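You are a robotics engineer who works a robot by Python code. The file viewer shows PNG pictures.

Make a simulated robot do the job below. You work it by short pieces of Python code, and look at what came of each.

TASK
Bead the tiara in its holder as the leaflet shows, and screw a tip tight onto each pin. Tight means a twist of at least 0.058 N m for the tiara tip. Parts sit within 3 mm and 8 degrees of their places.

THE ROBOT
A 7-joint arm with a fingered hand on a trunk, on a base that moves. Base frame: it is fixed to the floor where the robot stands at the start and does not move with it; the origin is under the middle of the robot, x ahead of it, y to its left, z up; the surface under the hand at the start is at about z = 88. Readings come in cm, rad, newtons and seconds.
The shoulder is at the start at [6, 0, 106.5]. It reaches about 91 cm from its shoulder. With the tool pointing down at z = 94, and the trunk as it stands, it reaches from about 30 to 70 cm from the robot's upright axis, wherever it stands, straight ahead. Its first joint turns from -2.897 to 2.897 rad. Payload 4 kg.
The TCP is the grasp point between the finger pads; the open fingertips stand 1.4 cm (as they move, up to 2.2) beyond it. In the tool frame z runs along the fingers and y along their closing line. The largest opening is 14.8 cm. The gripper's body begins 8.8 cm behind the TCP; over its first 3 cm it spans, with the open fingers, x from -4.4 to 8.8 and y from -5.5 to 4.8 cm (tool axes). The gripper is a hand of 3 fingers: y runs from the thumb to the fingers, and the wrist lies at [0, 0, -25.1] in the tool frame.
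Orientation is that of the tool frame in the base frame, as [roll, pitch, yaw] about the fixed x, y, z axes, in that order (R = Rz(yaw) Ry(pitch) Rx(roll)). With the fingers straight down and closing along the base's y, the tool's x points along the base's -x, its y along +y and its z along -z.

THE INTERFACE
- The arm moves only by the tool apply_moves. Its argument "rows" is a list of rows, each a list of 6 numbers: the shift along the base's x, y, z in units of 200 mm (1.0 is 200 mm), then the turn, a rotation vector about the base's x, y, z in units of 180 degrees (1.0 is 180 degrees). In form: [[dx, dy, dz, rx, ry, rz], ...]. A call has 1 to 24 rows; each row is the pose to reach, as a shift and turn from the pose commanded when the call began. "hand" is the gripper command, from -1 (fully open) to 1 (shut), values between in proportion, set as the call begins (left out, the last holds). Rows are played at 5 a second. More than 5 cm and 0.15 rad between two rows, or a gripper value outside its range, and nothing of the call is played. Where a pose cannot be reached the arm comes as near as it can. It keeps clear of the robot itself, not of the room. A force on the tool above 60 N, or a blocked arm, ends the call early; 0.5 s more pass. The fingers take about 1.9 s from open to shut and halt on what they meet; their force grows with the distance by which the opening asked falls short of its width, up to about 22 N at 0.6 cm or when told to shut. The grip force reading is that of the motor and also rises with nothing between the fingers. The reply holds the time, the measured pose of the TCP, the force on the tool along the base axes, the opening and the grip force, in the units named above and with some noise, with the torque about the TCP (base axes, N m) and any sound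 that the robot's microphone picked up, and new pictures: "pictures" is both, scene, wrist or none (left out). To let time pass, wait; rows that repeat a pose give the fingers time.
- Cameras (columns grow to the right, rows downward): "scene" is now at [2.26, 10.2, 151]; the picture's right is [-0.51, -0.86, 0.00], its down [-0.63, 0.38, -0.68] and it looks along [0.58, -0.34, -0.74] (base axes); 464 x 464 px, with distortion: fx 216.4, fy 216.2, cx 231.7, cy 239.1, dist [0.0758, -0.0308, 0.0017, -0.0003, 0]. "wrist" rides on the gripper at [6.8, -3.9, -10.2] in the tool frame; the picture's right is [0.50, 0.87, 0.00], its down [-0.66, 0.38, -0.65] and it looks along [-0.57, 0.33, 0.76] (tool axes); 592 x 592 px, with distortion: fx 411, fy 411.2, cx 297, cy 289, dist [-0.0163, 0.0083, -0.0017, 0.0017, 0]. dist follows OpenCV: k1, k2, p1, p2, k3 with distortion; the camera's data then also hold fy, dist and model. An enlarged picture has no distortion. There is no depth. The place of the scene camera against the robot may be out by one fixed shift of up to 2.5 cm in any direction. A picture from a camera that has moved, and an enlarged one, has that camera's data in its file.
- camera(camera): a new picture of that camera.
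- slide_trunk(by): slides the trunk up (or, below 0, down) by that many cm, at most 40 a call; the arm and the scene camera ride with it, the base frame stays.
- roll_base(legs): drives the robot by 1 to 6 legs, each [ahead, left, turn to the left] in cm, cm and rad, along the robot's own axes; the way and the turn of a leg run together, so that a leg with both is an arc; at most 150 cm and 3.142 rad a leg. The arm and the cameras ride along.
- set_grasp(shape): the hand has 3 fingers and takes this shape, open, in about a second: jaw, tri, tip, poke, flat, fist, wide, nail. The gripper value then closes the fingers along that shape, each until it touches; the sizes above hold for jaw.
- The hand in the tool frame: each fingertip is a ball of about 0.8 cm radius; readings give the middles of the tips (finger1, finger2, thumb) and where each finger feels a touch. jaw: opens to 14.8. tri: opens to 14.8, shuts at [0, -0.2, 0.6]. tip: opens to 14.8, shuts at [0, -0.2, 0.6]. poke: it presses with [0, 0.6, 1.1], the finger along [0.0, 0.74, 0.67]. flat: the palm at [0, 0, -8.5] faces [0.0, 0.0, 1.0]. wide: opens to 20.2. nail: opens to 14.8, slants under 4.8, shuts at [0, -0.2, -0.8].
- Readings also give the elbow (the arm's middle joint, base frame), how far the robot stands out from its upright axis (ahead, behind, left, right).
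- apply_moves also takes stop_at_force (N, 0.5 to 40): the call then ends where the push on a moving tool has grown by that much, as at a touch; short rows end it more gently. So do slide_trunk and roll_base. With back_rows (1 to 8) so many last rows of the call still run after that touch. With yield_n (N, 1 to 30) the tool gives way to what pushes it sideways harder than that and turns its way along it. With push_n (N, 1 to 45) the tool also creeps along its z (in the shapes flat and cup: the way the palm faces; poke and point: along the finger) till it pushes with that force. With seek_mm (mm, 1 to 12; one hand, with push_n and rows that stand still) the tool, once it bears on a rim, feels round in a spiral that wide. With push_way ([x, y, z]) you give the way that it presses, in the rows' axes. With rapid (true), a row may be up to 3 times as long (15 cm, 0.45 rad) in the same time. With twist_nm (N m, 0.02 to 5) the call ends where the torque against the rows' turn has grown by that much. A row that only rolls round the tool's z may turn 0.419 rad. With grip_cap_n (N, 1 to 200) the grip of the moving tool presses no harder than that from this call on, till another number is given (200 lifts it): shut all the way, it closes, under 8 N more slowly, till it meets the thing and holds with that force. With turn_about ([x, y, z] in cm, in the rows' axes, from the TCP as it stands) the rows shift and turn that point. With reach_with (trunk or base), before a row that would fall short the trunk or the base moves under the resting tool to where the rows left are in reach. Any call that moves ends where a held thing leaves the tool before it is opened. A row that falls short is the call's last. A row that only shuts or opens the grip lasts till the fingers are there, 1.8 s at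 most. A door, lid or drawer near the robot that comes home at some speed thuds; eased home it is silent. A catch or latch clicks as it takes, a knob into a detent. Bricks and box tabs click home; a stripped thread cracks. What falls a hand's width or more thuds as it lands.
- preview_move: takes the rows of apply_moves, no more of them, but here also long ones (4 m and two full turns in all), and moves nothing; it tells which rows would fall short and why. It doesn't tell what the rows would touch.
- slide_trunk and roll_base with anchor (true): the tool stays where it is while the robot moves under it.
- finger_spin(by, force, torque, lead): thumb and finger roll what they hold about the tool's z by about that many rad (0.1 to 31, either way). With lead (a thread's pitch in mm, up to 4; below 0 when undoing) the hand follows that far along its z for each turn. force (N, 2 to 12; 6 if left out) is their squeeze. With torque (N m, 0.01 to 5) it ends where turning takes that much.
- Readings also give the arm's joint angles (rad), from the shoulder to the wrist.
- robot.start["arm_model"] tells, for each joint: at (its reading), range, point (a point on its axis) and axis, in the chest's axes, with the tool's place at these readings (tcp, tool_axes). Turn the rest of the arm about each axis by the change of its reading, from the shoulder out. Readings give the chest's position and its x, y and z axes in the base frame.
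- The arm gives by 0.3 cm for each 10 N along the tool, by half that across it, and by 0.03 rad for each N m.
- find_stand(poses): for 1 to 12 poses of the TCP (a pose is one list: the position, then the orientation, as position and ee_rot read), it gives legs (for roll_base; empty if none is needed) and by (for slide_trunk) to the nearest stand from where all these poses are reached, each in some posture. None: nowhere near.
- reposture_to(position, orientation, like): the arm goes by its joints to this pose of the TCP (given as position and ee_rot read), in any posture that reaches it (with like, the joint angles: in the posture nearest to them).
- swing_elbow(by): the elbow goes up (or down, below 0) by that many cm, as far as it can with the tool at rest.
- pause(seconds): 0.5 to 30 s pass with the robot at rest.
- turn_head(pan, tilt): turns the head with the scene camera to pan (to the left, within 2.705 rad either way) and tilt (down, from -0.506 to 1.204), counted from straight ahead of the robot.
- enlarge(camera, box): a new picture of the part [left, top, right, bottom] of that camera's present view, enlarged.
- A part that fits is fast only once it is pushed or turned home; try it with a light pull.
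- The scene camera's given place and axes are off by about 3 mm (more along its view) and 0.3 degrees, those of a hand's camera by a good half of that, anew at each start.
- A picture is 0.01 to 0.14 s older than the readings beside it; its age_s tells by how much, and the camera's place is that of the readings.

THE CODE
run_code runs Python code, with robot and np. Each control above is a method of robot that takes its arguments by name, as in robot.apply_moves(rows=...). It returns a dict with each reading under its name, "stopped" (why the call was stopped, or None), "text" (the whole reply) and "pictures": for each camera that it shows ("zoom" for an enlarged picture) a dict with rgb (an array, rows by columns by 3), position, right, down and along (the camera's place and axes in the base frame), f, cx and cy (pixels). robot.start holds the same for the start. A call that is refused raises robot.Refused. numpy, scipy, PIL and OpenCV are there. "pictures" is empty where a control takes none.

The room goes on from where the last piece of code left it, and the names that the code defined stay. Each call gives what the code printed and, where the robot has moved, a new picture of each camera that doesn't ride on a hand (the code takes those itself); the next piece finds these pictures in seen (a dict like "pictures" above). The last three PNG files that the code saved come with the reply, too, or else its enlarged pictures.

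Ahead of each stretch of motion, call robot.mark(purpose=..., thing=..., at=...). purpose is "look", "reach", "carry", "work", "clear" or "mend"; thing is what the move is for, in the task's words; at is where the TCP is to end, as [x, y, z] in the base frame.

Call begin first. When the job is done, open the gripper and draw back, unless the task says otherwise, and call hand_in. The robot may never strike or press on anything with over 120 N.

Request:
begin()

```text
The code runs in /workdir/runs/start0.
time: 0.0
position: [38.54, -9.11, 114.37]
ee_rot: [3.141, 0.001, 3.141]
force: [0.1, -0.5, -0.7]
moment: [0.0, -0.02, 0.01]
opening: 14.77
grasp_force: 0.1
shape: jaw
fingertips: [[7.09, 4.1, 0.56], [-7.09, 4.03, 0.54], [0.06, -8.19, 0.56]]
joint angles: [-0.663, -0.113, -0.855, 1.778, -0.087, 1.438, -1.747]
elbow: [6.72, -3.16, 140.03]
trunk travel left (down, up): [-50.0, 9.0]
robot x, y, heading: [-0.08, 0.19, -0.0]
stands out: [46.8, 28.5, 30.7, 26.1]
chest position: [-0.0, 0.07, 106.46]
chest axes: [[1.0, 0.0, 0.0], [0.0, 1.0, 0.0], [0.0, 0.0, 1.0]]
head pan, tilt: [-0.536, 0.829]
at 0 s; pictures: scene
```

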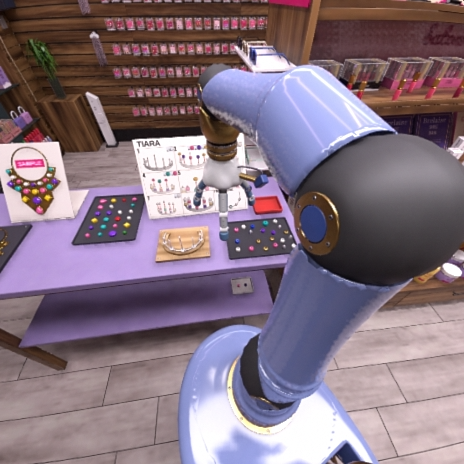

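```python
from PIL import Image
import json
print({k:(v if k not in('pictures',) else None) for k,v in robot.start.items()})
def save(p,name):
    Image.fromarray(p['rgb']).save(name)
r=robot.enlarge(camera='scene',box=[130,130,260,230]); save(r['pictures']['zoom'],'a.png'); print(r['text'])
r=robot.enlarge(camera='scene',box=[140,185,310,275]); save(r['pictures']['zoom'],'b.png')
r=robot.camera(camera='wrist'); save(r['pictures']['wrist'],'c.png')
print({k:v for k,v in r['pictures']['wrist'].items() if k!='rgb'})
```

```text
{'stopped': None, 'text': 'time: 0.0\nposition: [38.54, -9.11, 114.37]\nee_rot: [3.141, 0.001, 3.141]\nforce: [0.1, -0.5, -0.7]\nmoment: [0.0, -0.02, 0.01]\nopening: 14.77\ngrasp_force: 0.1\nshape: jaw\nfingertips: [[7.09, 4.1, 0.56], [-7.09, 4.03, 0.54], [0.06, -8.19, 0.56]]\njoint angles: [-0.663, -0.113, -0.855, 1.778, -0.087, 1.438, -1.747]\nelbow: [6.72, -3.16, 140.03]\ntrunk travel left (down, up): [-50.0, 9.0]\nrobot x, y, heading: [-0.08, 0.19, -0.0]\nstands out: [46.8, 28.5, 30.7, 26.1]\nchest position: [-0.0, 0.07, 106.46]\nchest axes: [[1.0, 0.0, 0.0], [0.0, 1.0, 0.0], [0.0, 0.0, 1.0]]\nhead pan, tilt: [-0.536, 0.829]', 'time': 0.0, 'position': [38.54, -9.11, 114.37], 'ee_rot': [3.141, 0.001, 3.141], 'force': [0.1, -0.5, -0.7], 'moment': [0.0, -0.02, 0.01], 'opening': 14.77, 'grasp_force': 0.1, 'shape': 'jaw', 'fingertips': [[7.09, 4.1, 0.56], [-7.09, 4.03, 0.54], [0.06, -8.19, 0.56]], 'joint angles': [-0.663, -0.113, -0.855, 1.778, -0.087, 1.438, -1.747], 'elbow': [6.72, -3.16, 140.03], 'trunk travel left (down, up)': [-50.0, 9.0], 'robot x, y, heading': [-0.08, 0.19, -0.0], 'stands out': [46.8, 28.5, 30.7, 26.1], 'chest position': [-0.0, 0.07, 106.46], 'chest axes': [[1.0, 0.0, 0.0], [0.0, 1.0, 0.0], [0.0, 0.0, 1.0]], 'head pan, tilt':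 [-0.536, 0.829], 'pictures': None, 'arm_model': {'at': [-0.66357, -0.11362, -0.85504, 1.77919, -0.08657, 1.43763, -1.7476], 'range': [[-2.86234, 2.86234], [-1.46608, 2.05949], [-2.56563, 2.56563], [0.03491, 2.56563], [-2.86234, 2.86234], [-2.00713, 2.00713], [-3.00197, 3.00197]], 'point': [[6.0, 0.0, -16.17], [6.0, 0.0, 0.02], [5.1, -0.71, 10.05], [6.57, -3.06, 33.73], [17.08, -5.26, 35.97], [38.54, -9.09, 33.05], [38.54, -9.09, 26.05]], 'axis': [[0.0, 0.0, -1.0], [-0.616, 0.7877, 0.0], [-0.0893, -0.0698, 0.9936], [0.1865, 0.9787, 0.0856], [0.9757, -0.1743, -0.1328], [0.1758, 0.9844, -0.0001], [0.0, -0.0001, -1.0]], 'slides': [False, False, False, False, False, False, False], 'tcp': [38.54, -9.09, 7.98], 'tool_axes': [[-1.0, 0.0, 0.0], [0.0, 1.0, -0.0001], [0.0, -0.0001, -1.0]]}}
3.61 times; it has an f, cx and cy of its own
{'position': array([ 31.75, -13.17, 124.65]), 'right': array([-4.998e-01,  8.661e-01, -1.000e-04]), 'down': array([0.6555, 0.3783, 0.6537]), 'along': array([ 0.5661,  0.3267, -0.7568]), 'f': 411.0, 'cx': 297.0, 'cy': 289.0, 'fy': 411.2, 'dist': array([-0.0163,  0.0083, -0.0017,  0.0017,  0.    ]), 'model': 'radial', 'age_s': 0.035}
at 0 s; pictures: a.png, b.png, c.png
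```

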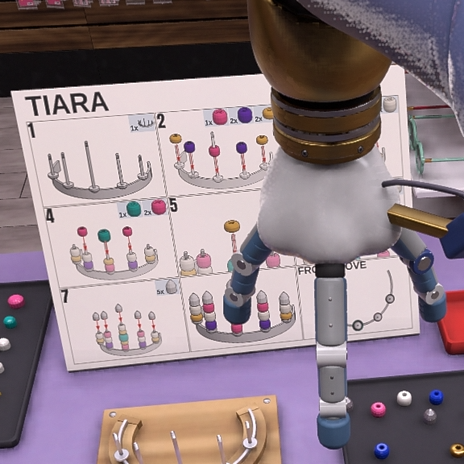

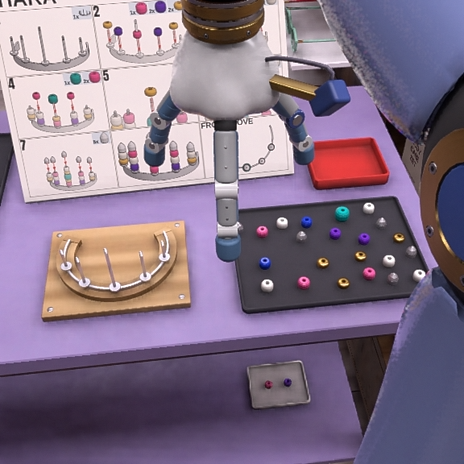

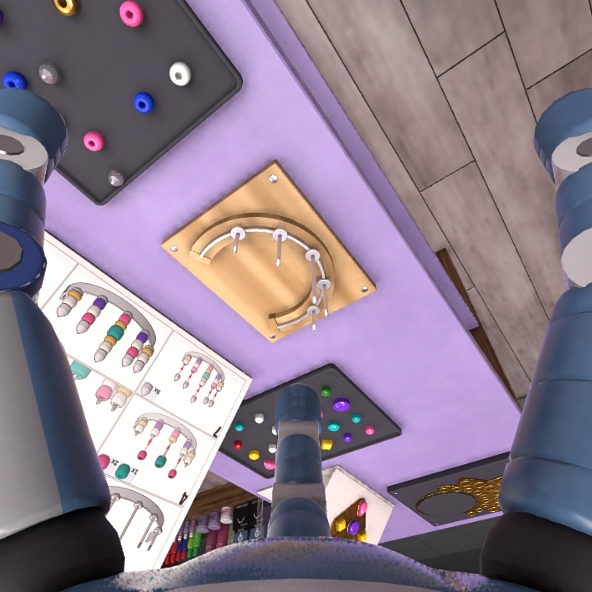

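```python
def zoom(cam,box,name=None,rot=0):
    r=robot.enlarge(camera=cam,box=[int(b) for b in box]); p=r['pictures']['zoom']
    if name:
        im=Image.fromarray(p['rgb'])
        if rot: im=im.rotate(rot,resample=Image.BICUBIC)
        im.save(name)
    return p
p=zoom('scene',[132,132,210,222],'a.png')
p=zoom('scene',[220,205,300,265],'b.png')
p=zoom('scene',[150,212,220,272],'c.png')
print({k:v for k,v in p.items() if k!='rgb'}, p['rgb'].shape)
```

```text
{'position': array([  2.26,  10.2 , 151.  ]), 'right': array([-0.5102, -0.8601,  0.    ]), 'down': array([-0.6341,  0.3761, -0.6756]), 'along': array([ 0.5811, -0.3447, -0.7372]), 'f': 1449.7, 'cx': 541.9, 'cy': 212.7, 'age_s': 0.042} (464, 464, 3)
at 0 s; pictures: a.png, b.png, c.png
```

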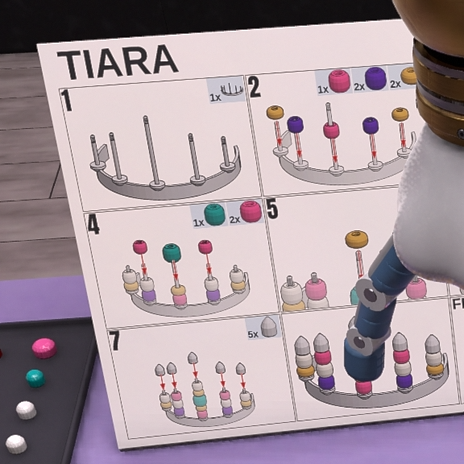

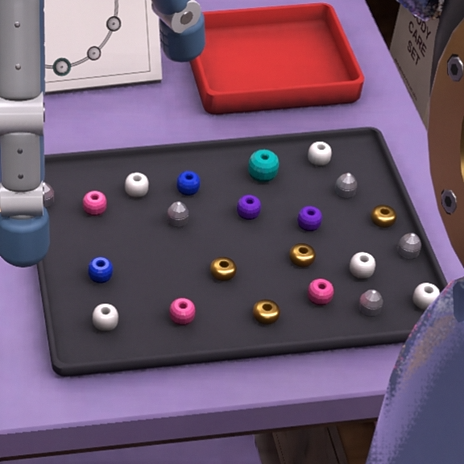

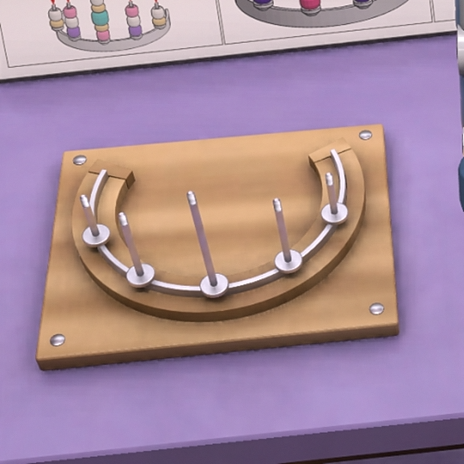

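```python
p=zoom('wrist',[30,240,260,570],'a.png',180)
p=zoom('wrist',[160,150,380,350],'b.png',180)
p=zoom('wrist',[0,0,245,210],'c.png',180)
print({k:v for k,v in p.items() if k!='rgb'}, p['rgb'].shape)
```

```text
{'position': array([ 31.75, -13.17, 124.65]), 'right': array([-4.998e-01,  8.661e-01, -1.000e-04]), 'down': array([0.6555, 0.3783, 0.6537]), 'along': array([ 0.5661,  0.3267, -0.7568]), 'f': 980.7, 'cx': 716.1, 'cy': 735.9, 'age_s': 0.035} (592, 592, 3)
at 0 s; pictures: a.png, b.png, c.png
```

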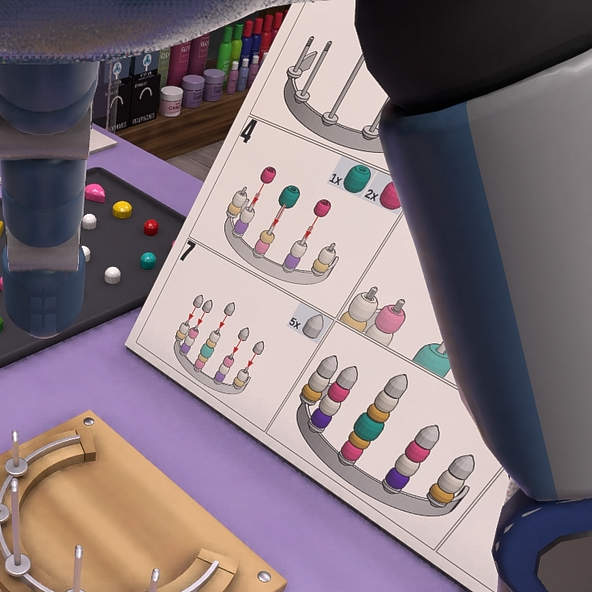

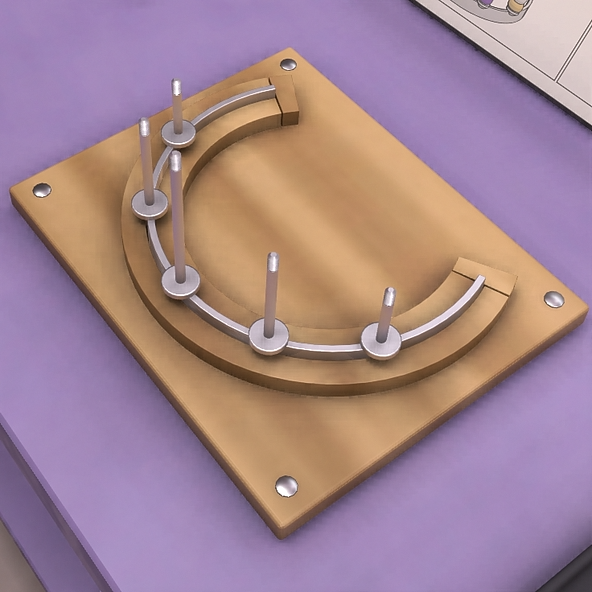

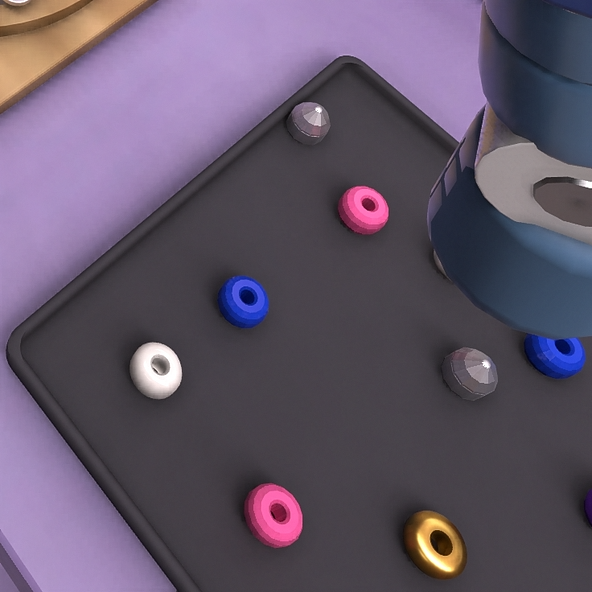

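```python
import cv2, pickle
from scipy.spatial.transform import Rotation as Rot
np.set_printoptions(precision=3,suppress=True,linewidth=160)
def ray(p,u,v):
    f=p['f']; fy=p.get('fy',f)
    if p.get('dist') is not None:
        K=np.array([[f,0,p['cx']],[0,fy,p['cy']],[0,0,1.]])
        x,y=cv2.undistortPoints(np.array([[[u,v]]],float),K,np.array(p['dist'],float))[0,0]
    else: x,y=(u-p['cx'])/f,(v-p['cy'])/fy
    d=np.array(p['along'])+x*np.array(p['right'])+y*np.array(p['down'])
    return np.array(p['position'],float),d/np.linalg.norm(d)
def onz(p,u,v,z):
    o,d=ray(p,u,v); return o+d*(z-o[2])/d[2]
def proj(p,X):
    X=np.atleast_2d(X)-np.array(p['position']); R=np.array([p['right'],p['down'],p['along']])
    c=X@R.T; x=c[:,0]/c[:,2]; y=c[:,1]/c[:,2]
    if p.get('dist') is not None:
        k1,k2,p1,p2,k3=p['dist']; r2=x*x+y*y; s=1+k1*r2+k2*r2**2+k3*r2**3
        x,y=x*s+2*p1*x*y+p2*(r2+2*x*x), y*s+p1*(r2+2*y*y)+2*p2*x*y
    return np.c_[p['cx']+p['f']*x,p['cy']+p.get('fy',p['f'])*y].squeeze()
def tri(rays):
    A=np.zeros((3,3));b=np.zeros(3)
    for o,d in rays:
        M=np.eye(3)-np.outer(d,d);A+=M;b+=M@o
    X=np.linalg.solve(A,b)
    return X,[np.linalg.norm(np.cross(X-o,d)) for o,d in rays]
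S0={}
S0['s_tiara']=zoom('scene',[150,212,220,272])
S0['s_tray']=zoom('scene',[220,205,300,265])
S0['s_leaf']=zoom('scene',[130,130,260,230])
S0['w_tiara']=zoom('wrist',[160,150,380,350])
S0['w_pins']=zoom('wrist',[225,220,345,340],'a.png')
S0['w_tray']=zoom('wrist',[0,0,245,210])
S0['w']=robot.camera(camera='wrist')['pictures']['wrist']
S0['s']=robot.camera(camera='scene')['pictures']['scene']
F=lambda u,v:(591-u,591-v)
pairs={'scrFL':((57,340),F(42,190)),'scrFR':((376,309),F(287,486)),'scrBL':((80,160),F(288,64)),'scrBR':((365,135),F(554,299)),
't1':((84,197),F(176,82)),'t2':((122,214),F(144,120)),'t3':((191,193),F(176,153)),'t4':((278,200),F(273,255)),'t5':((330,175),F(389,291)),
'b1':((95,235),F(179,132)),'b2':((140,273),F(149,203)),'b3':((214,285),F(181,281)),'b4':((288,260),F(269,336)),'b5':((334,212),F(381,340))}
for k,(a,b) in pairs.items():
    print(k,*tri([ray(S0['s_tiara'],*a),ray(S0['w_tiara'],*b)]), onz(S0['w_tiara'],*b,89))
for k,a,b in [('white',(105,316),F(156,370)),('blue',(100,269),F(243,301)),('pink',(94,203),F(364,209)),('pink2',(182,310),F(273,515)),('tip',(178,212),F(470,373)),('gold',(223,268),F(435,544))]:
    print(k,*tri([ray(S0['s_tray'],*a),ray(S0['w_tray'],*b)]), onz(S0['w_tray'],*b,88.8),onz(S0['s_tray'],*a,88.8))
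p=zoom('wrist',[50,275,170,395],'b.png',210)
```

```text
scrFL [54.208  8.238 90.676] [np.float64(0.5991523162107117), np.float64(0.5991523162107147)] [54.603  8.884 89.   ]
scrFR [47.033 -6.749 91.722] [np.float64(0.4671042481373896), np.float64(0.467104248137395)] [47.818 -6.512 89.   ]
scrBL [66.272  3.034 90.566] [np.float64(0.6895672028257945), np.float64(0.6895672028257898)] [66.853  3.459 89.   ]
scrBR [ 58.636 -11.815  91.782] [np.float64(0.6416885683366569), np.float64(0.6416885683366739)] [ 60.068 -11.932  89.   ]
t1 [58.639  4.248 95.132] [np.float64(0.6785005259596851), np.float64(0.6785005259596735)] [63.147  7.413 89.   ]
t2 [54.743  3.159 96.944] [np.float64(0.6360651227335699), np.float64(0.6360651227335823)] [60.309  7.367 89.   ]
t3 [52.054  0.1   99.333] [np.float64(0.6007445014923865), np.float64(0.6007445014924073)] [59.3    5.051 89.   ]
t4 [51.206 -3.873 97.529] [np.float64(0.5686766637871505), np.float64(0.5686766637871445)] [56.458 -1.319 89.   ]
t5 [52.736 -7.307 96.162] [np.float64(0.5759982705332448), np.float64(0.5759982705332454)] [57.174 -6.146 89.   ]
b1 [58.748  4.309 92.133] [np.float64(0.6466636339094103), np.float64(0.6466636339094226)] [60.459  5.605 89.   ]
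b2 [54.602  3.155 92.53 ] [np.float64(0.6491806528704652), np.float64(0.6491806528704458)] [56.274  4.534 89.   ]
b3 [51.917  0.113 92.592] [np.float64(0.5756319533935215), np.float64(0.5756319533935258)] [53.474  1.241 89.   ]
b4 [51.23  -3.844 92.94 ] [np.float64(0.5897808938473933), np.float64(0.5897808938473877)] [52.938 -3.036 89.   ]
b5 [52.847 -7.297 93.214] [np.float64(0.6028434871208084), np.float64(0.6028434871208367)] [54.919 -6.832 89.   ]
white [ 42.412 -16.443  93.089] [np.float64(0.25079399076492914), np.float64(0.2507939907649341)] [ 43.652 -17.087  88.8  ] [ 45.597 -18.241  88.8  ]
blue [ 45.493 -18.029  93.392] [np.float64(0.2941255808807606), np.float64(0.2941255808807498)] [ 47.249 -18.966  88.8  ] [ 49.206 -20.089  88.8  ]
pink [ 50.011 -20.437  93.903] [np.float64(0.3812951851361339), np.float64(0.38129518513613625)] [ 52.654 -21.901  88.8  ] [ 54.669 -22.966  88.8  ]
pink2 [ 40.357 -20.38   93.449] [np.float64(0.09551982725628871), np.float64(0.0955198272562915)] [ 41.574 -21.542  88.8  ] [ 43.496 -22.767  88.8  ]
tip [ 45.777 -23.672  95.303] [np.float64(0.14725278418673532), np.float64(0.14725278418673932)] [ 48.772 -26.139  88.8  ] [ 50.961 -27.499  88.8  ]
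gold [ 41.686 -24.17   93.778] [np.float64(0.012426877570395518), np.float64(0.012426877570384999)] [ 43.281 -25.957  88.8  ] [ 45.122 -27.148  88.8  ]
at 0 s; pictures: a.png, b.png
```

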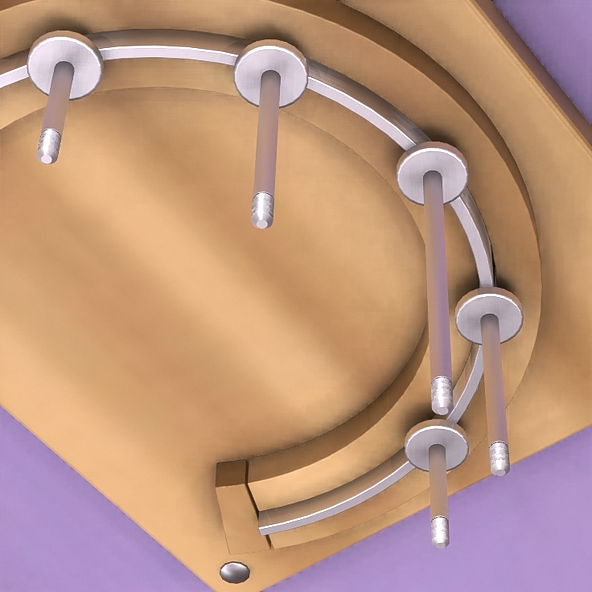

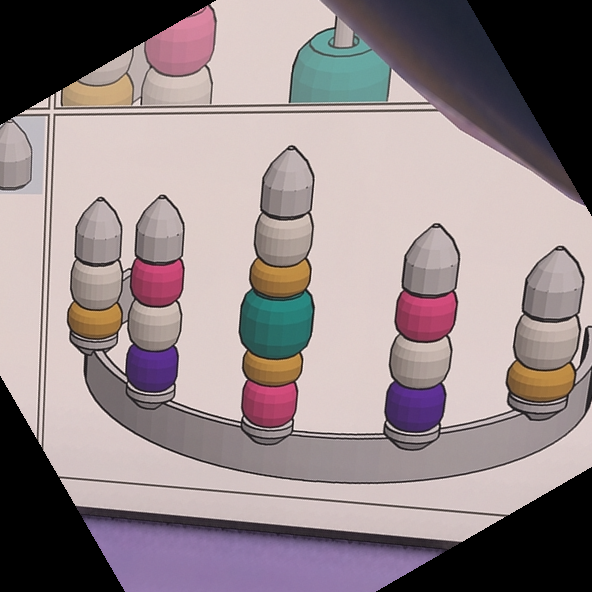

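```python
from scipy.optimize import least_squares
pb=zoom('scene',[140,185,310,275])
tips=np.array([[31.45,-5.01,113.81],[45.63,-5.08,113.83],[38.48,-17.3,113.81]]); tpx=np.array([[227,247],[155,155],[304,153]])
def sh(p,d): q=dict(p); q['position']=np.array(p['position'])+d; return q
bp=[((105,316),F(156,370)),((100,269),F(243,301)),((94,203),F(364,209)),((182,310),F(273,515)),((178,212),F(470,373)),((223,268),F(435,544))]
def res(d,pr=False):
    out=[]
    zs=[];Xs={}
    for k,(a,b) in pairs.items():
        X,e=tri([ray(sh(S0['s_tiara'],d),*a),ray(S0['w_tiara'],*b)]); out.append(e[0]*10); Xs[k]=X
        if pr: print(k,X,e[0])
    for a,b in bp:
        X,e=tri([ray(sh(S0['s_tray'],d),*a),ray(S0['w_tray'],*b)]); out.append(e[0]*10); zs.append(X[2])
        if pr: print(X,e[0])
    out+=list((proj(sh(pb,d),tips)-tpx).ravel()/2)
    z=np.array([Xs[k][2] for k in ['scrFL','scrFR','scrBL','scrBR']]); out+=list((z-z.mean())*5)
    if pr: print(proj(sh(pb,d),tips))
    return out
s=least_squares(res,[0.1,-1,0.1]); dS=s.x; print(dS); res(dS,True)
tray_px={'tipA':(45,190),'pinkA':(94,203),'whiteA':(137,184),'blueA':(188,182),'teal':(263,164),'whiteB':(320,152),'tipB':(178,212),'purpA':(248,206),'purpB':(310,217),'tipC':(346,183),'goldA':(384,215),'tipD':(409,245),'blueB':(100,269),'goldB':(223,268),'goldC':(302,254),'whiteC':(362,264),'whiteD':(105,316),'pinkB':(182,310),'goldD':(266,311),'pinkC':(321,290),'tipE':(371,300),'whiteE':(427,296)}
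B={k:onz(sh(S0['s_tray'],dS),*v,89.0) for k,v in tray_px.items()}
for k in B:
    nn=sorted([(round(np.linalg.norm(B[k]-B[j]),1),j,int(np.degrees(np.arctan2(*(B[j]-B[k])[[1,0]])))) for j in B if j!=k])[:3]
    print(k,B[k],nn)
for n,uv in dict(FL=(55,370),BR=(378,130),BL=(30,160)).items(): print(n,onz(sh(S0['s_tray'],dS),*uv,88.5))
for n,uv in dict(leafL=(68,372),leafR=(420,338)).items(): print(n,onz(sh(S0['s_leaf'],dS),*uv,88.))
```

```text
[-1.18   0.657 -0.964]
scrFL [54.724  9.023 88.723] 0.04959752568233225
scrFR [47.913 -6.476 88.749] 0.019324785471596467
scrBL [67.133  3.597 88.677] 0.02672536467183117
scrBR [ 60.389 -11.912  88.628] 0.021052113463446674
t1 [59.264  4.874 93.376] 0.02204225102188811
t2 [55.3    3.781 95.177] 0.04844528266950125
t3 [52.616  0.65  97.533] 0.07345973248724309
t4 [51.998 -3.454 95.329] 0.06337750527641847
t5 [53.836 -7.073 93.613] 0.04175378913551153
b1 [59.453  4.957 90.194] 0.03549490155705468
b2 [55.265  3.805 90.469] 0.0008161748729656627
b3 [52.629  0.687 90.32 ] 0.036738455843328244
b4 [52.122 -3.427 90.385] 0.006441476881396982
b5 [54.025 -7.073 90.408] 0.01883369732757166
[ 43.592 -17.056  89.007] 0.01171352073563617
[ 47.237 -18.944  88.861] 0.018521583328193845
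[ 52.813 -21.928  88.59 ] 0.042503700468661344
[ 41.514 -21.479  89.039] 0.008789634168308429
[ 48.464 -25.863  89.491] 0.03281234830778463
[ 43.307 -25.961  88.745] 0.01779466257016645
[[227.571 247.901]
 [156.972 156.35 ]
 [302.434 155.975]]
tipA [ 55.309 -19.443  89.   ] [(np.float64(3.6), 'pinkA', -141), (np.float64(6.4), 'whiteA', -115), (np.float64(8.2), 'blueB', 175)]
pinkA [ 52.508 -21.688  89.   ] [(np.float64(3.5), 'whiteA', -88), (np.float64(3.6), 'tipA', 38), (np.float64(5.7), 'tipB', -129)]
whiteA [ 52.572 -25.217  89.   ] [(np.float64(3.5), 'blueA', -117), (np.float64(3.5), 'pinkA', 91), (np.float64(3.8), 'tipB', -166)]
blueA [ 50.935 -28.366  89.   ] [(np.float64(3.0), 'tipB', 132), (np.float64(3.5), 'whiteA', 62), (np.float64(4.6), 'purpA', -151)]
teal [ 49.746 -33.927  89.   ] [(np.float64(4.4), 'purpA', 130), (np.float64(4.4), 'whiteB', -104), (np.float64(5.7), 'blueA', 77)]
whiteB [ 48.681 -38.149  89.   ] [(np.float64(3.4), 'tipC', 172), (np.float64(4.4), 'teal', 75), (np.float64(6.6), 'purpB', 135)]
tipB [ 48.87  -26.136  89.   ] [(np.float64(3.0), 'blueA', -47), (np.float64(3.8), 'whiteA', 13), (np.float64(4.8), 'purpA', -113)]
purpA [ 46.913 -30.556  89.   ] [(np.float64(4.2), 'purpB', -135), (np.float64(4.4), 'teal', -49), (np.float64(4.6), 'blueA', 28)]
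purpB [ 43.93  -33.536  89.   ] [(np.float64(3.5), 'goldC', 133), (np.float64(4.2), 'purpA', 44), (np.float64(4.4), 'tipC', -72)]
tipC [ 45.268 -37.725  89.   ] [(np.float64(3.4), 'whiteB', -7), (np.float64(3.7), 'goldA', -176), (np.float64(4.4), 'purpB', 107)]
goldA [ 41.526 -37.958  89.   ] [(np.float64(3.0), 'tipD', 172), (np.float64(3.7), 'tipC', 3), (np.float64(5.0), 'purpB', 61)]
tipD [ 38.536 -37.562  89.   ] [(np.float64(3.0), 'goldA', -7), (np.float64(3.8), 'whiteC', 85), (np.float64(4.5), 'whiteE', 153)]
blueB [ 47.147 -18.865  89.   ] [(np.float64(4.0), 'whiteD', 152), (np.float64(6.1), 'pinkA', -27), (np.float64(6.2), 'pinkB', -154)]
goldB [ 43.14  -25.792  89.   ] [(np.float64(4.4), 'goldD', -177), (np.float64(4.6), 'pinkB', 110), (np.float64(5.4), 'goldC', -107)]
goldC [ 41.503 -30.975  89.   ] [(np.float64(3.2), 'pinkC', 164), (np.float64(3.5), 'purpB', -46), (np.float64(3.9), 'whiteC', -133)]
whiteC [ 38.801 -33.794  89.   ] [(np.float64(3.1), 'tipE', 150), (np.float64(3.7), 'pinkC', 96), (np.float64(3.8), 'tipD', -94)]
whiteD [ 43.606 -17.051  89.   ] [(np.float64(4.0), 'blueB', -27), (np.float64(4.9), 'pinkB', -114), (np.float64(8.8), 'goldB', -93)]
pinkB [ 41.545 -21.492  89.   ] [(np.float64(4.6), 'goldB', -69), (np.float64(4.9), 'whiteD', 65), (np.float64(5.3), 'goldD', -121)]
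goldD [ 38.772 -26.004  89.   ] [(np.float64(4.1), 'pinkC', -95), (np.float64(4.4), 'goldB', 2), (np.float64(5.3), 'pinkB', 58)]
pinkC [ 38.389 -30.087  89.   ] [(np.float64(3.2), 'goldC', -15), (np.float64(3.2), 'tipE', -136), (np.float64(3.7), 'whiteC', -83)]
tipE [ 36.102 -32.294  89.   ] [(np.float64(3.1), 'whiteC', -29), (np.float64(3.2), 'pinkC', 43), (np.float64(3.6), 'whiteE', -115)]
whiteE [ 34.541 -35.583  89.   ] [(np.float64(3.6), 'tipE', 64), (np.float64(4.5), 'tipD', -26), (np.float64(4.6), 'whiteC', 22)]
FL [ 41.868 -12.393  88.5  ]
BR [ 48.776 -43.654  88.5  ]
BL [ 58.931 -20.292  88.5  ]
leafL [77.243  5.778 88.   ]
leafR [ 61.311 -33.174  88.   ]
at 0 s; pictures: 020_zoom.png
```

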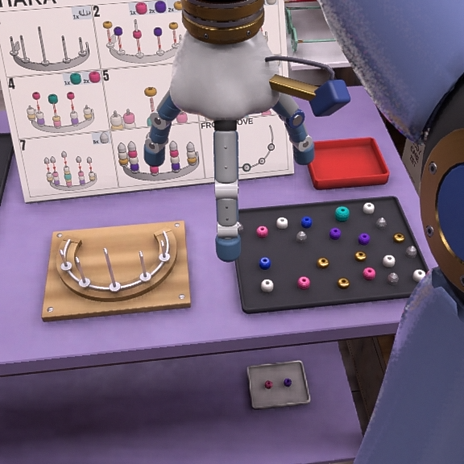

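```python
R0=np.diag([-1.,1.,-1.])
def Rz(a): return Rot.from_euler('z',a,degrees=True).as_matrix()
def Rof(r): return Rot.from_euler('xyz',r['ee_rot']).as_matrix()
class St: pass
st=St(); st.P=np.array([38.54,-9.10,114.38]); st.psi=0.; st.last=robot.start; st.log=[]
def brief(r):
    R=Rof(r); rv=Rot.from_matrix(R@(Rz(st.psi)@R0).T).as_rotvec()
    print('t',r['time'],'pos',r['position'],'cmd',st.P,'psi',round(st.psi,1),'rerr',np.degrees(rv).round(2),'F',r['force'],'M',r['moment'],'open',r['opening'],'gf',r['grasp_force'],'stop',r['stopped'])
    ex=[l for l in r['text'].split('\n') if l.split(':')[0] not in ('time','position','ee_rot','force','moment','opening','grasp_force','shape','fingertips','joint angles','elbow','trunk travel left (down, up)','robot x, y, heading','stands out','chest position','chest axes','head pan, tilt')]
    if ex: print('   ',ex)
def hv(op): return float(np.clip(1-2*op/14.8,-1,1))
def path_rows(pts,psi,step=4.0,n=None,r=2.0,turn=(0,1)):
    # rounded polyline from the commanded pose, eased in and out
    pts=[st.P.copy()]+[np.array(p,float) for p in pts]
    dense=[pts[0]]
    for i in range(1,len(pts)-1):
        a,b,c=pts[i-1],pts[i],pts[i+1]
        la,lc=np.linalg.norm(a-b),np.linalg.norm(c-b)
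        if min(la,lc)<1e-6: dense.append(b); continue
        p0=b+(a-b)/la*min(r,la/2); p2=b+(c-b)/lc*min(r,lc/2)
        for t in np.linspace(0,1,12): dense.append((1-t)**2*p0+2*t*(1-t)*b+t*t*p2)
    dense.append(pts[-1]); dense=np.array(dense)
    s=np.r_[0,np.cumsum(np.linalg.norm(np.diff(dense,axis=0),axis=1))]; L=s[-1]
    dpsi=psi-st.psi
    if n is None: n=int(np.ceil(max(L*1.5/step,abs(np.radians(dpsi))*1.5/0.135/(turn[1]-turn[0]),2)))
    n=min(n,24)
    rows=[]
    for k in range(1,n+1):
        t=k/n; e=3*t*t-2*t**3
        p=np.array([np.interp(e*L,s,dense[:,j]) for j in range(3)])
        tt=np.clip((t-turn[0])/(turn[1]-turn[0]),0,1); ee=3*tt*tt-2*tt**3
        rows.append(list((p-st.P)/20)+[0,0,dpsi*ee/180])
    return rows
def go(pts,psi=None,op=None,hand=None,step=4.0,n=None,r=2.0,turn=(0,1),hold=0,quiet=False,**kw):
    if np.ndim(pts[0])==0: pts=[pts]
    if psi is None: psi=st.psi
    rows=path_rows(pts,psi,step,n,r,turn); rows+= [rows[-1]]*hold
    if op is not None: hand=hv(op)
    if hand is not None: kw['hand']=hand
    rr=robot.apply_moves(rows=[[float(x) for x in q] for q in rows],**kw)
    st.P=np.array(pts[-1],float); st.psi=psi; st.last=rr
    if rr['stopped'] or 'push_n' in kw: st.P=np.array(rr['position'],float)
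    st.log.append((st.P.copy(),st.psi,{k:v for k,v in rr.items() if k!='pictures'}))
    if not quiet: brief(rr)
    return rr
robot.mark(purpose='reach',thing='gold bead',at=[43.2,-25.9,88.8])
r=robot.set_grasp(shape='nail'); print(r['fingertips'],r['opening'])
r=go([43.2,-25.9,97.0],op=2.6)
print(r['text'])
V1={'w':robot.camera(camera='wrist')['pictures']['wrist'],'r':r}
save(V1['w'],'a.png')
p=zoom('scene',[170,128,260,218],'b.png')
p=zoom('scene',[220,185,300,265],'c.png')
```

```text
[[7.09, 4.1, 0.56], [-7.09, 4.03, 0.54], [0.06, -8.19, 0.56]] 14.77
t 3.4 pos [43.11, -25.72, 97.02] cmd [ 43.2 -25.9  97. ] psi 0.0 rerr [ 0.15  0.06 -0.03] F [-0.7, 1.7, -0.2] M [0.01, 0.03, 0.02] open 2.82 gf 0.1 stop None
    ["joints allow a turn about the tool's z of: [6.109, -0.524]"]
time: 3.4
position: [43.11, -25.72, 97.02]
ee_rot: [3.139, -0.001, 3.141]
force: [-0.7, 1.7, -0.2]
moment: [0.01, 0.03, 0.02]
opening: 2.82
grasp_force: 0.1
shape: nail
fingertips: [[1.85, 1.06, -0.77], [-1.78, 1.12, -0.73], [-0.13, -2.29, -0.87]]
joint angles: [-0.063, 0.532, -0.89, 1.751, 0.463, 1.086, -2.553]
elbow: [24.98, -1.58, 134.26]
joints allow a turn about the tool's z of: [6.109, -0.524]
trunk travel left (down, up): [-50.0, 9.0]
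robot x, y, heading: [-0.08, 0.19, -0.0]
stands out: [50.0, 28.5, 30.7, 33.1]
chest position: [-0.07, 0.03, 106.49]
chest axes: [[1.0, 0.0, -0.0001], [0.0, 1.0, 0.0], [0.0001, 0.0, 1.0]]
head pan, tilt: [-0.536, 0.829]
at 3 s; pictures: scene, a.png, b.png, c.png
```

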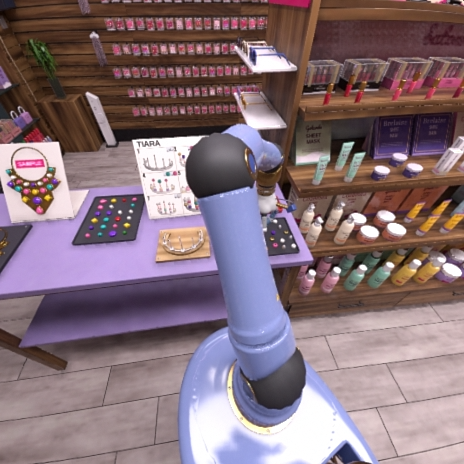

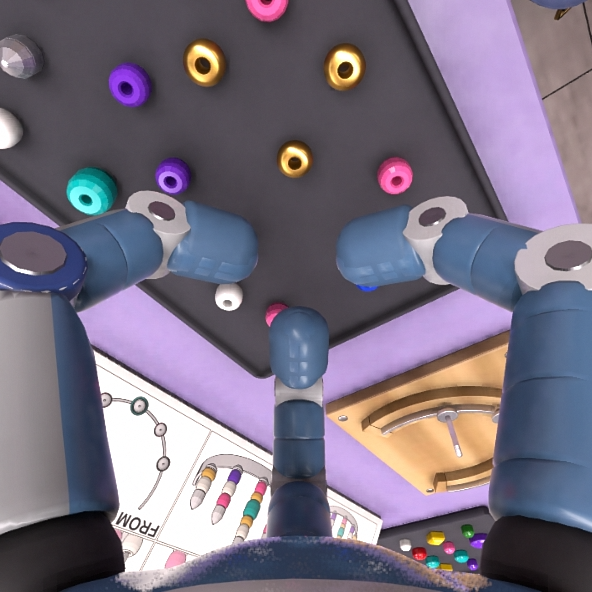

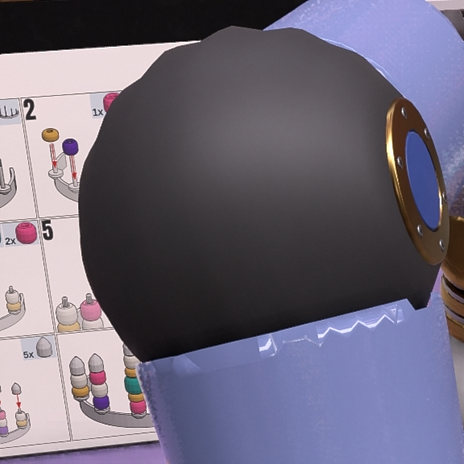

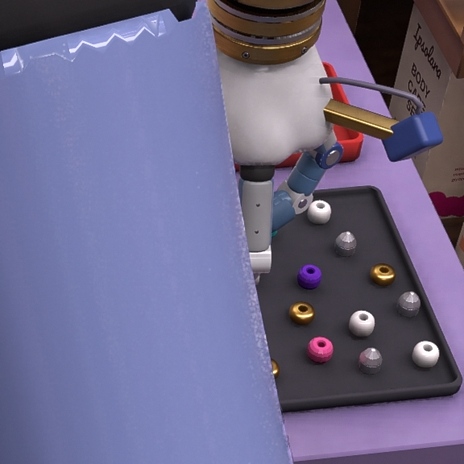

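```python
for i in range(4):
    q=robot.camera(camera='wrist'); p=q['pictures']['wrist']; print(p['position'],p['along'],p['right'],q.get('position'),p['age_s'])
print(q['text'])
V1['gold']=zoom('wrist',[245,110,345,210],'a.png')
V1['beads']=zoom('wrist',[0,0,420,420],'b.png')
V1['leaf']=zoom('wrist',[80,350,300,570],'c.png',215)
```

```text
[ 36.59 -29.84 107.19] [ 0.565  0.329 -0.756] [-0.501  0.865  0.002] None 0.038
[ 36.59 -29.84 107.19] [ 0.565  0.329 -0.756] [-0.501  0.865  0.002] None 0.038
[ 36.59 -29.84 107.19] [ 0.565  0.329 -0.756] [-0.501  0.865  0.002] None 0.038
[ 36.59 -29.84 107.19] [ 0.565  0.329 -0.756] [-0.501  0.865  0.002] None 0.038
taken
at 3 s; pictures: a.png, b.png, c.png
```

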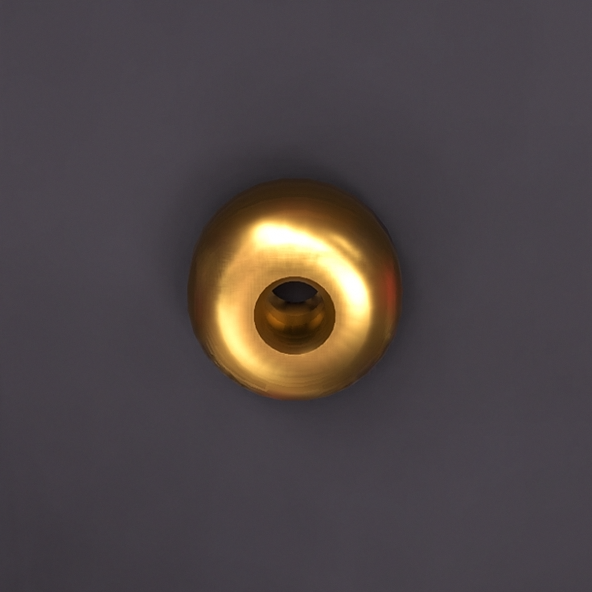

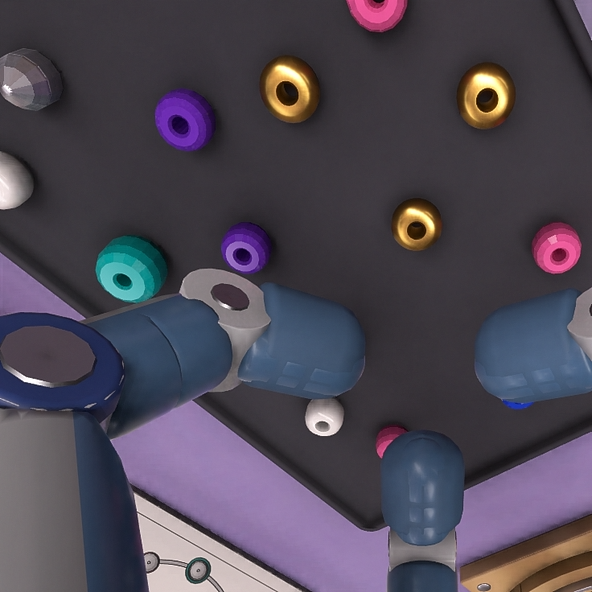

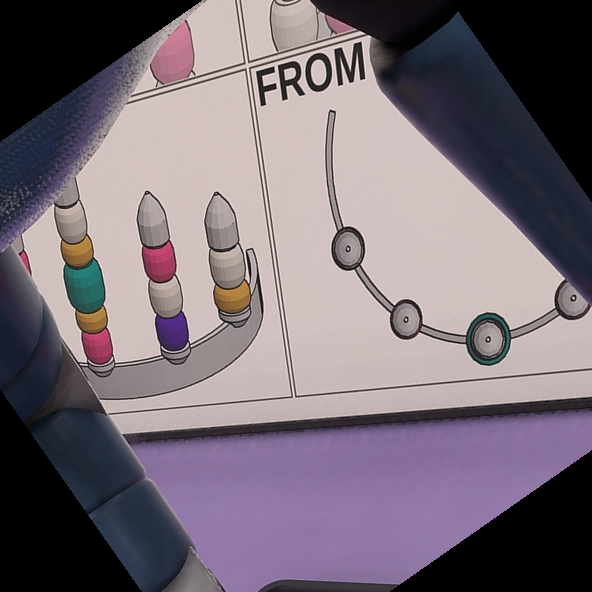

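```python
for k,a,b in [('gold',(V1['gold'],294.5,315.5),(S0['w_tray'],*F(441,542))),('pinkB',(V1['beads'],558,255),(S0['w_tray'],*F(279,512)))]:
    X,e=tri([ray(*a),ray(*b)]); print(k,X,e)
p=V1['gold']; X=onz(p,294.5,315.5,89.1); d=np.dot(X-p['position'],p['along']); print(p['f'],d,213/p['f']*d,81/p['f']*d)
for z in (88.9,89.1,89.3): print(onz(p,294.5,315.5,z))
V1['scr']=zoom('wrist',[320,330,520,530],'a.png')
p=S0['w_pins']; X=np.array([52.6,0.65,95]); d=np.dot(X-p['position'],p['along']); print('pin',21/p['f']*d,'disc',70/p['f']*(d+3.6))
print(V1['scr']['f'])
Image.fromarray(S0['w_tiara']['rgb']).save('b.png')
```

```text
gold [ 43.364 -25.945  89.303] [np.float64(0.10017199023252432), np.float64(0.10017199023251068)]
pinkB [ 41.66  -21.519  89.519] [np.float64(0.11351641959374989), np.float64(0.11351641959373952)]
2427.0 18.912478035248288 1.6598095679884157 0.6311951878265807
[ 43.626 -25.859  88.9  ]
[ 43.549 -25.902  89.1  ]
[ 43.472 -25.946  89.3  ]
pin 0.40208639413101477 disc 1.4647816075486613
1203.9
at 3 s; pictures: a.png, b.png
```

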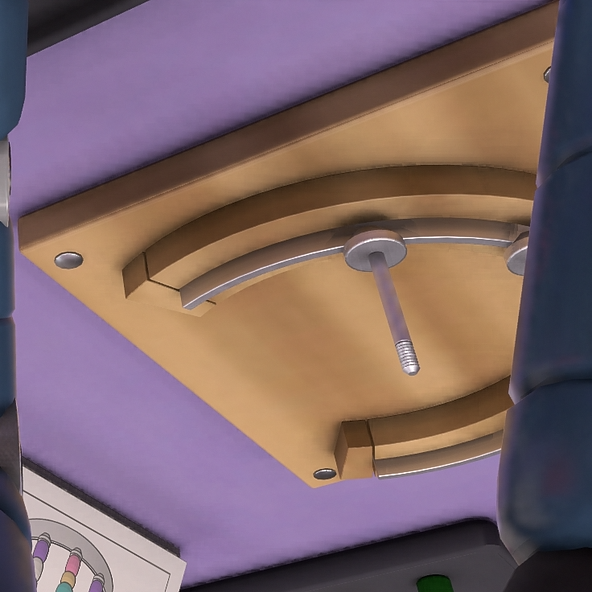

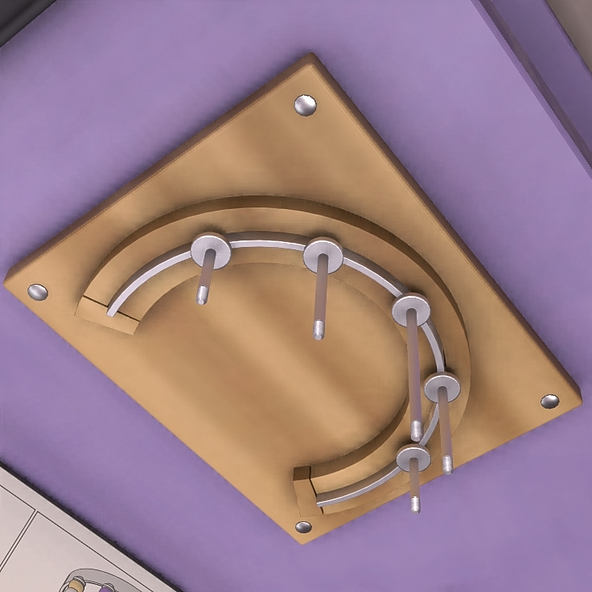

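```python
# wrist camera in the tool frame (from the start picture's data)
Rt=Rof(robot.start); w=S0['w']
CAM_T=np.array([6.8,-3.9,-10.2]); CAX=np.array([Rt.T@w['right'],Rt.T@w['down'],Rt.T@w['along']])
print(CAX)
def tool(p):
    q=dict(p); q['position']=CAM_T.copy(); q['right'],q['down'],q['along']=CAX; return q
wt=tool(V1['w'])
print(proj(wt,np.array(V1['r']['fingertips'])), proj(wt,[0,-0.1,-0.5]))
e=np.array([np.cos(np.radians(30)),np.sin(np.radians(30)),0]); n=np.array([e[1],-e[0],0])
for uv in [(433,215),(575,255)]:
    o,d=ray(wt,*uv); t=(0.85-o@n)/(d@n); X=o+t*d; print(X,X@e)
for uv in [(337,256),(375,210),(408,205),(465,210),(520,228)]:
    o,d=ray(wt,*uv); t=(0-o@n)/(d@n); X=o+t*d; print(uv,X@e,X[2])
r=go([43.36,-25.8,89.9],op=2.6,step=3)
V2={'w':robot.camera(camera='wrist')['pictures']['wrist'],'r':r}
save(V2['w'],'a.png'); print(V2['w']['position'])
V2['z']=zoom('wrist',[220,190,380,350],'b.png')
```

```text
[[ 0.5    0.866  0.   ]
 [-0.656  0.379 -0.653]
 [-0.565  0.327  0.758]]
[[361.705 252.366]
 [298.652 329.563]
 [223.107 255.606]] [293.332 274.725]
[ 4.075  1.371 -1.735] 4.214143115944366
[ 5.6    2.251 -4.544] 5.9751892306644665
(337, 256) 1.3850813852126387 -0.42173128075018695
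(375, 210) 2.8069044386586217 1.002042769012565
(408, 205) 3.7584891195906143 0.4612261447741641
(465, 210) 4.998300154780014 -0.9036778495468649
(520, 228) 5.775039207274082 -2.371216968181777
t 4.6 pos [43.32, -25.74, 90.04] cmd [ 43.36 -25.8   89.9 ] psi 0.0 rerr [ 0.03  0.06 -0.03] F [0.3, -0.9, -0.8] M [-0.01, -0.01, 0.01] open 2.52 gf 0.0 stop None
    ["joints allow a turn about the tool's z of: [6.109, -1.745]"]
[ 36.75 -29.77 100.17]
at 5 s; pictures: scene, a.png, b.png
```

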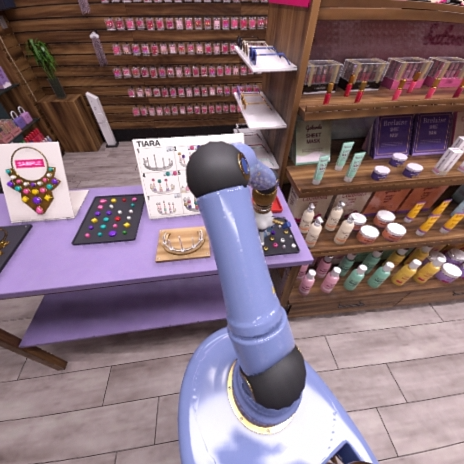

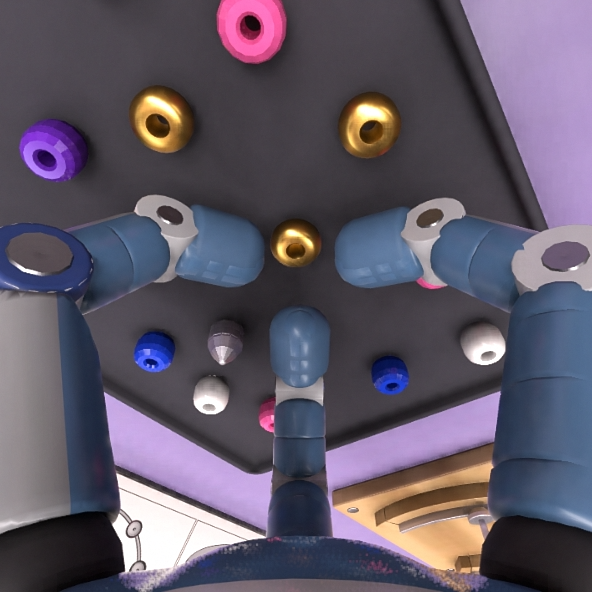

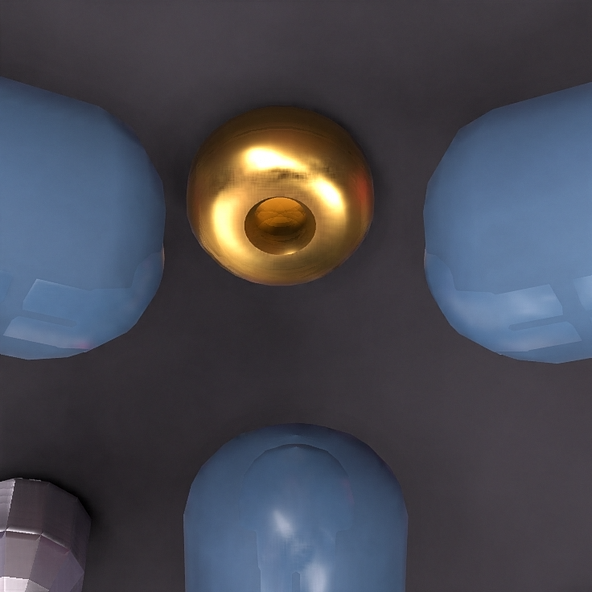

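```python
def cmdcam(p,P,psi):
    R=Rz(psi)@R0; q=dict(p); q['position']=np.array(P)+R@CAM_T; q['right'],q['down'],q['along']=CAX@R.T; return q
X,e=tri([ray(cmdcam(V1['gold'],[43.2,-25.9,97],0),294.5,315.5),ray(cmdcam(V2['z'],[43.36,-25.8,89.9],0),280,226)]); print(X,e)
X,e=tri([ray(V1['gold'],294.5,315.5),ray(V2['z'],280,226)]); print(X,e)
p=V2['z']; d=186/p['f']; print('size',[ (z,onz(cmdcam(p,st.P,0),280,226,z),d*np.dot(onz(cmdcam(p,st.P,0),281,196,z-0.45)-cmdcam(p,st.P,0)['position'],p['along'])) for z in (89.0,89.3)])
print(r['fingertips'],proj(tool(p),np.array(r['fingertips'])))
```

```text
[ 43.232 -25.936  89.356] [np.float64(0.03459658190199483), np.float64(0.03459658190199676)]
[ 43.457 -25.952  89.336] [np.float64(0.002414112825885375), np.float64(0.0024141128258943537)]
size [(89.0, array([ 43.435, -25.781,  89.   ]), np.float64(1.7030542523244443)), (89.3, array([ 43.249, -25.887,  89.3  ]), np.float64(1.6588190769393942))]
[[1.85, 1.06, -0.77], [-1.89, 1.03, -0.81], [-0.07, -2.11, -0.81]] [[524.167 230.706]
 [276.483 526.191]
 [ 37.795 241.929]]
at 5 s; pictures: none, as the robot has not moved
```

```python
r=go([43.26,-25.88,88.1],n=6,stop_at_force=2.5)
print(r['fingertips'])
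V3={'w':robot.camera(camera='wrist')['pictures']['wrist'],'r':r}; print(V3['w']['position'])
V3['z']=zoom('wrist',[220,190,380,350],'b.png')
print(r['text'])
```

```text
t 6.4 pos [43.2, -25.8, 88.45] cmd [ 43.2  -25.8   88.45] psi 0.0 rerr [ 0.03 -0.06 -0.03] F [0.7, 0.3, 1.1] M [-0.01, 0.03, 0.01] open 2.62 gf 0.0 stop stopped in row 6: the force on the tool changed by as much as was asked; the commanded pose now lies on the row's line, as far along as the tool got
    ['touch: [-, -, [0.01, -2.16, -0.01]]', "joints allow a turn about the tool's z of: [6.109, -1.745]", "stopped in row 6: the force on the tool changed by as much as was asked; the commanded pose now lies on the row's line, as far along as the tool got"]
[[1.87, 0.95, -0.75], [-1.89, 1.03, -0.81], [-0.07, -2.11, -0.81]]
[ 36.49 -29.79  98.54]
time: 6.4
position: [43.2, -25.8, 88.45]
ee_rot: [3.141, 0.001, 3.141]
force: [0.7, 0.3, 1.1]
moment: [-0.01, 0.03, 0.01]
opening: 2.62
grasp_force: 0.0
shape: nail
fingertips: [[1.87, 0.95, -0.75], [-1.89, 1.03, -0.81], [-0.07, -2.11, -0.81]]
touch: [-, -, [0.01, -2.16, -0.01]]
joint angles: [0.019, 0.66, -0.777, 1.838, 0.586, 0.888, -2.646]
elbow: [28.69, -3.04, 131.62]
joints allow a turn about the tool's z of: [6.109, -1.745]
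trunk travel left (down, up): [-50.0, 9.0]
robot x, y, heading: [-0.08, 0.19, -0.0]
stands out: [50.1, 28.5, 30.7, 33.0]
chest position: [0.01, -0.03, 106.38]
chest axes: [[1.0, 0.0, 0.0], [0.0, 1.0, 0.0], [0.0, 0.0, 1.0]]
head pan, tilt: [-0.536, 0.829]
stopped in row 6: the force on the tool changed by as much as was asked; the commanded pose now lies on the row's line, as far along as the tool got
at 6 s; pictures: scene, b.png
```

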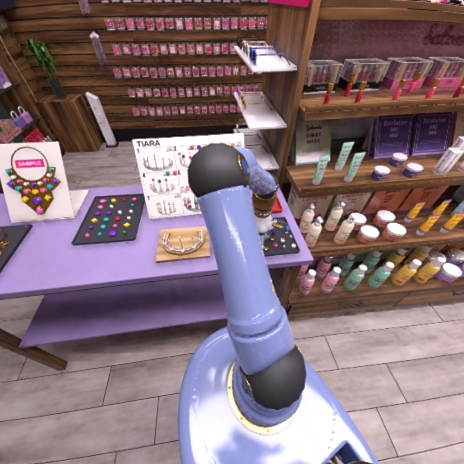

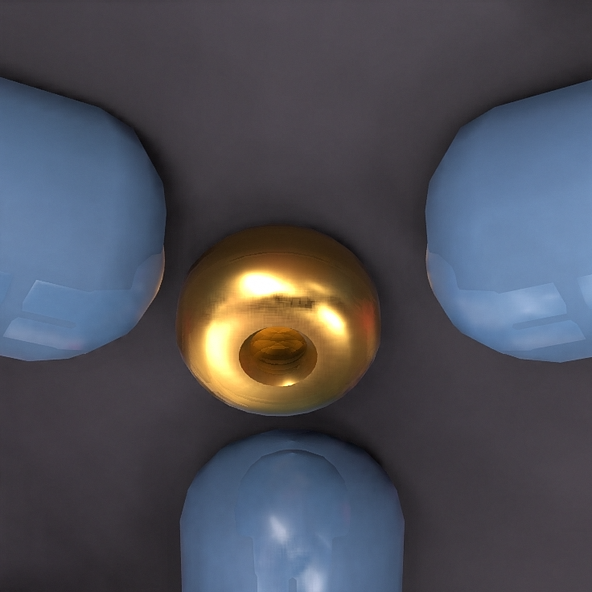

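```python
st.P=np.array([43.26,-25.88,88.40])
def shut(cap=5,**kw):
    rr=robot.apply_moves(rows=[[0,0,0,0,0,0]],hand=1.0,grip_cap_n=cap,**kw); st.last=rr; brief(rr); print('   tips',rr['fingertips']); return rr
r=shut(5)
V4={'r':r}; V4['z']=zoom('wrist',[220,190,380,350],'b.png'); print(V4['z']['position'])
```

```text
t 7.1 pos [43.21, -25.81, 88.48] cmd [ 43.26 -25.88  88.4 ] psi 0.0 rerr [ 0.03 -0.06 -0.03] F [0.3, 0.0, 2.1] M [-0.01, 0.02, 0.02] open 1.42 gf 1.2 stop None
    ['mean force: [-0.38, -0.18, 0.99]', 'touch: [[0.9, 0.62, -0.43], [-0.93, 0.55, -0.4], [0.03, -0.92, -0.5]]', "joints allow a turn about the tool's z of: [6.109, -1.745]"]
   tips [[1.32, 0.77, -0.76], [-1.34, 0.85, -0.79], [-0.05, -1.43, -0.86]]
[ 36.49 -29.8   98.56]
at 7 s; pictures: scene, b.png
```

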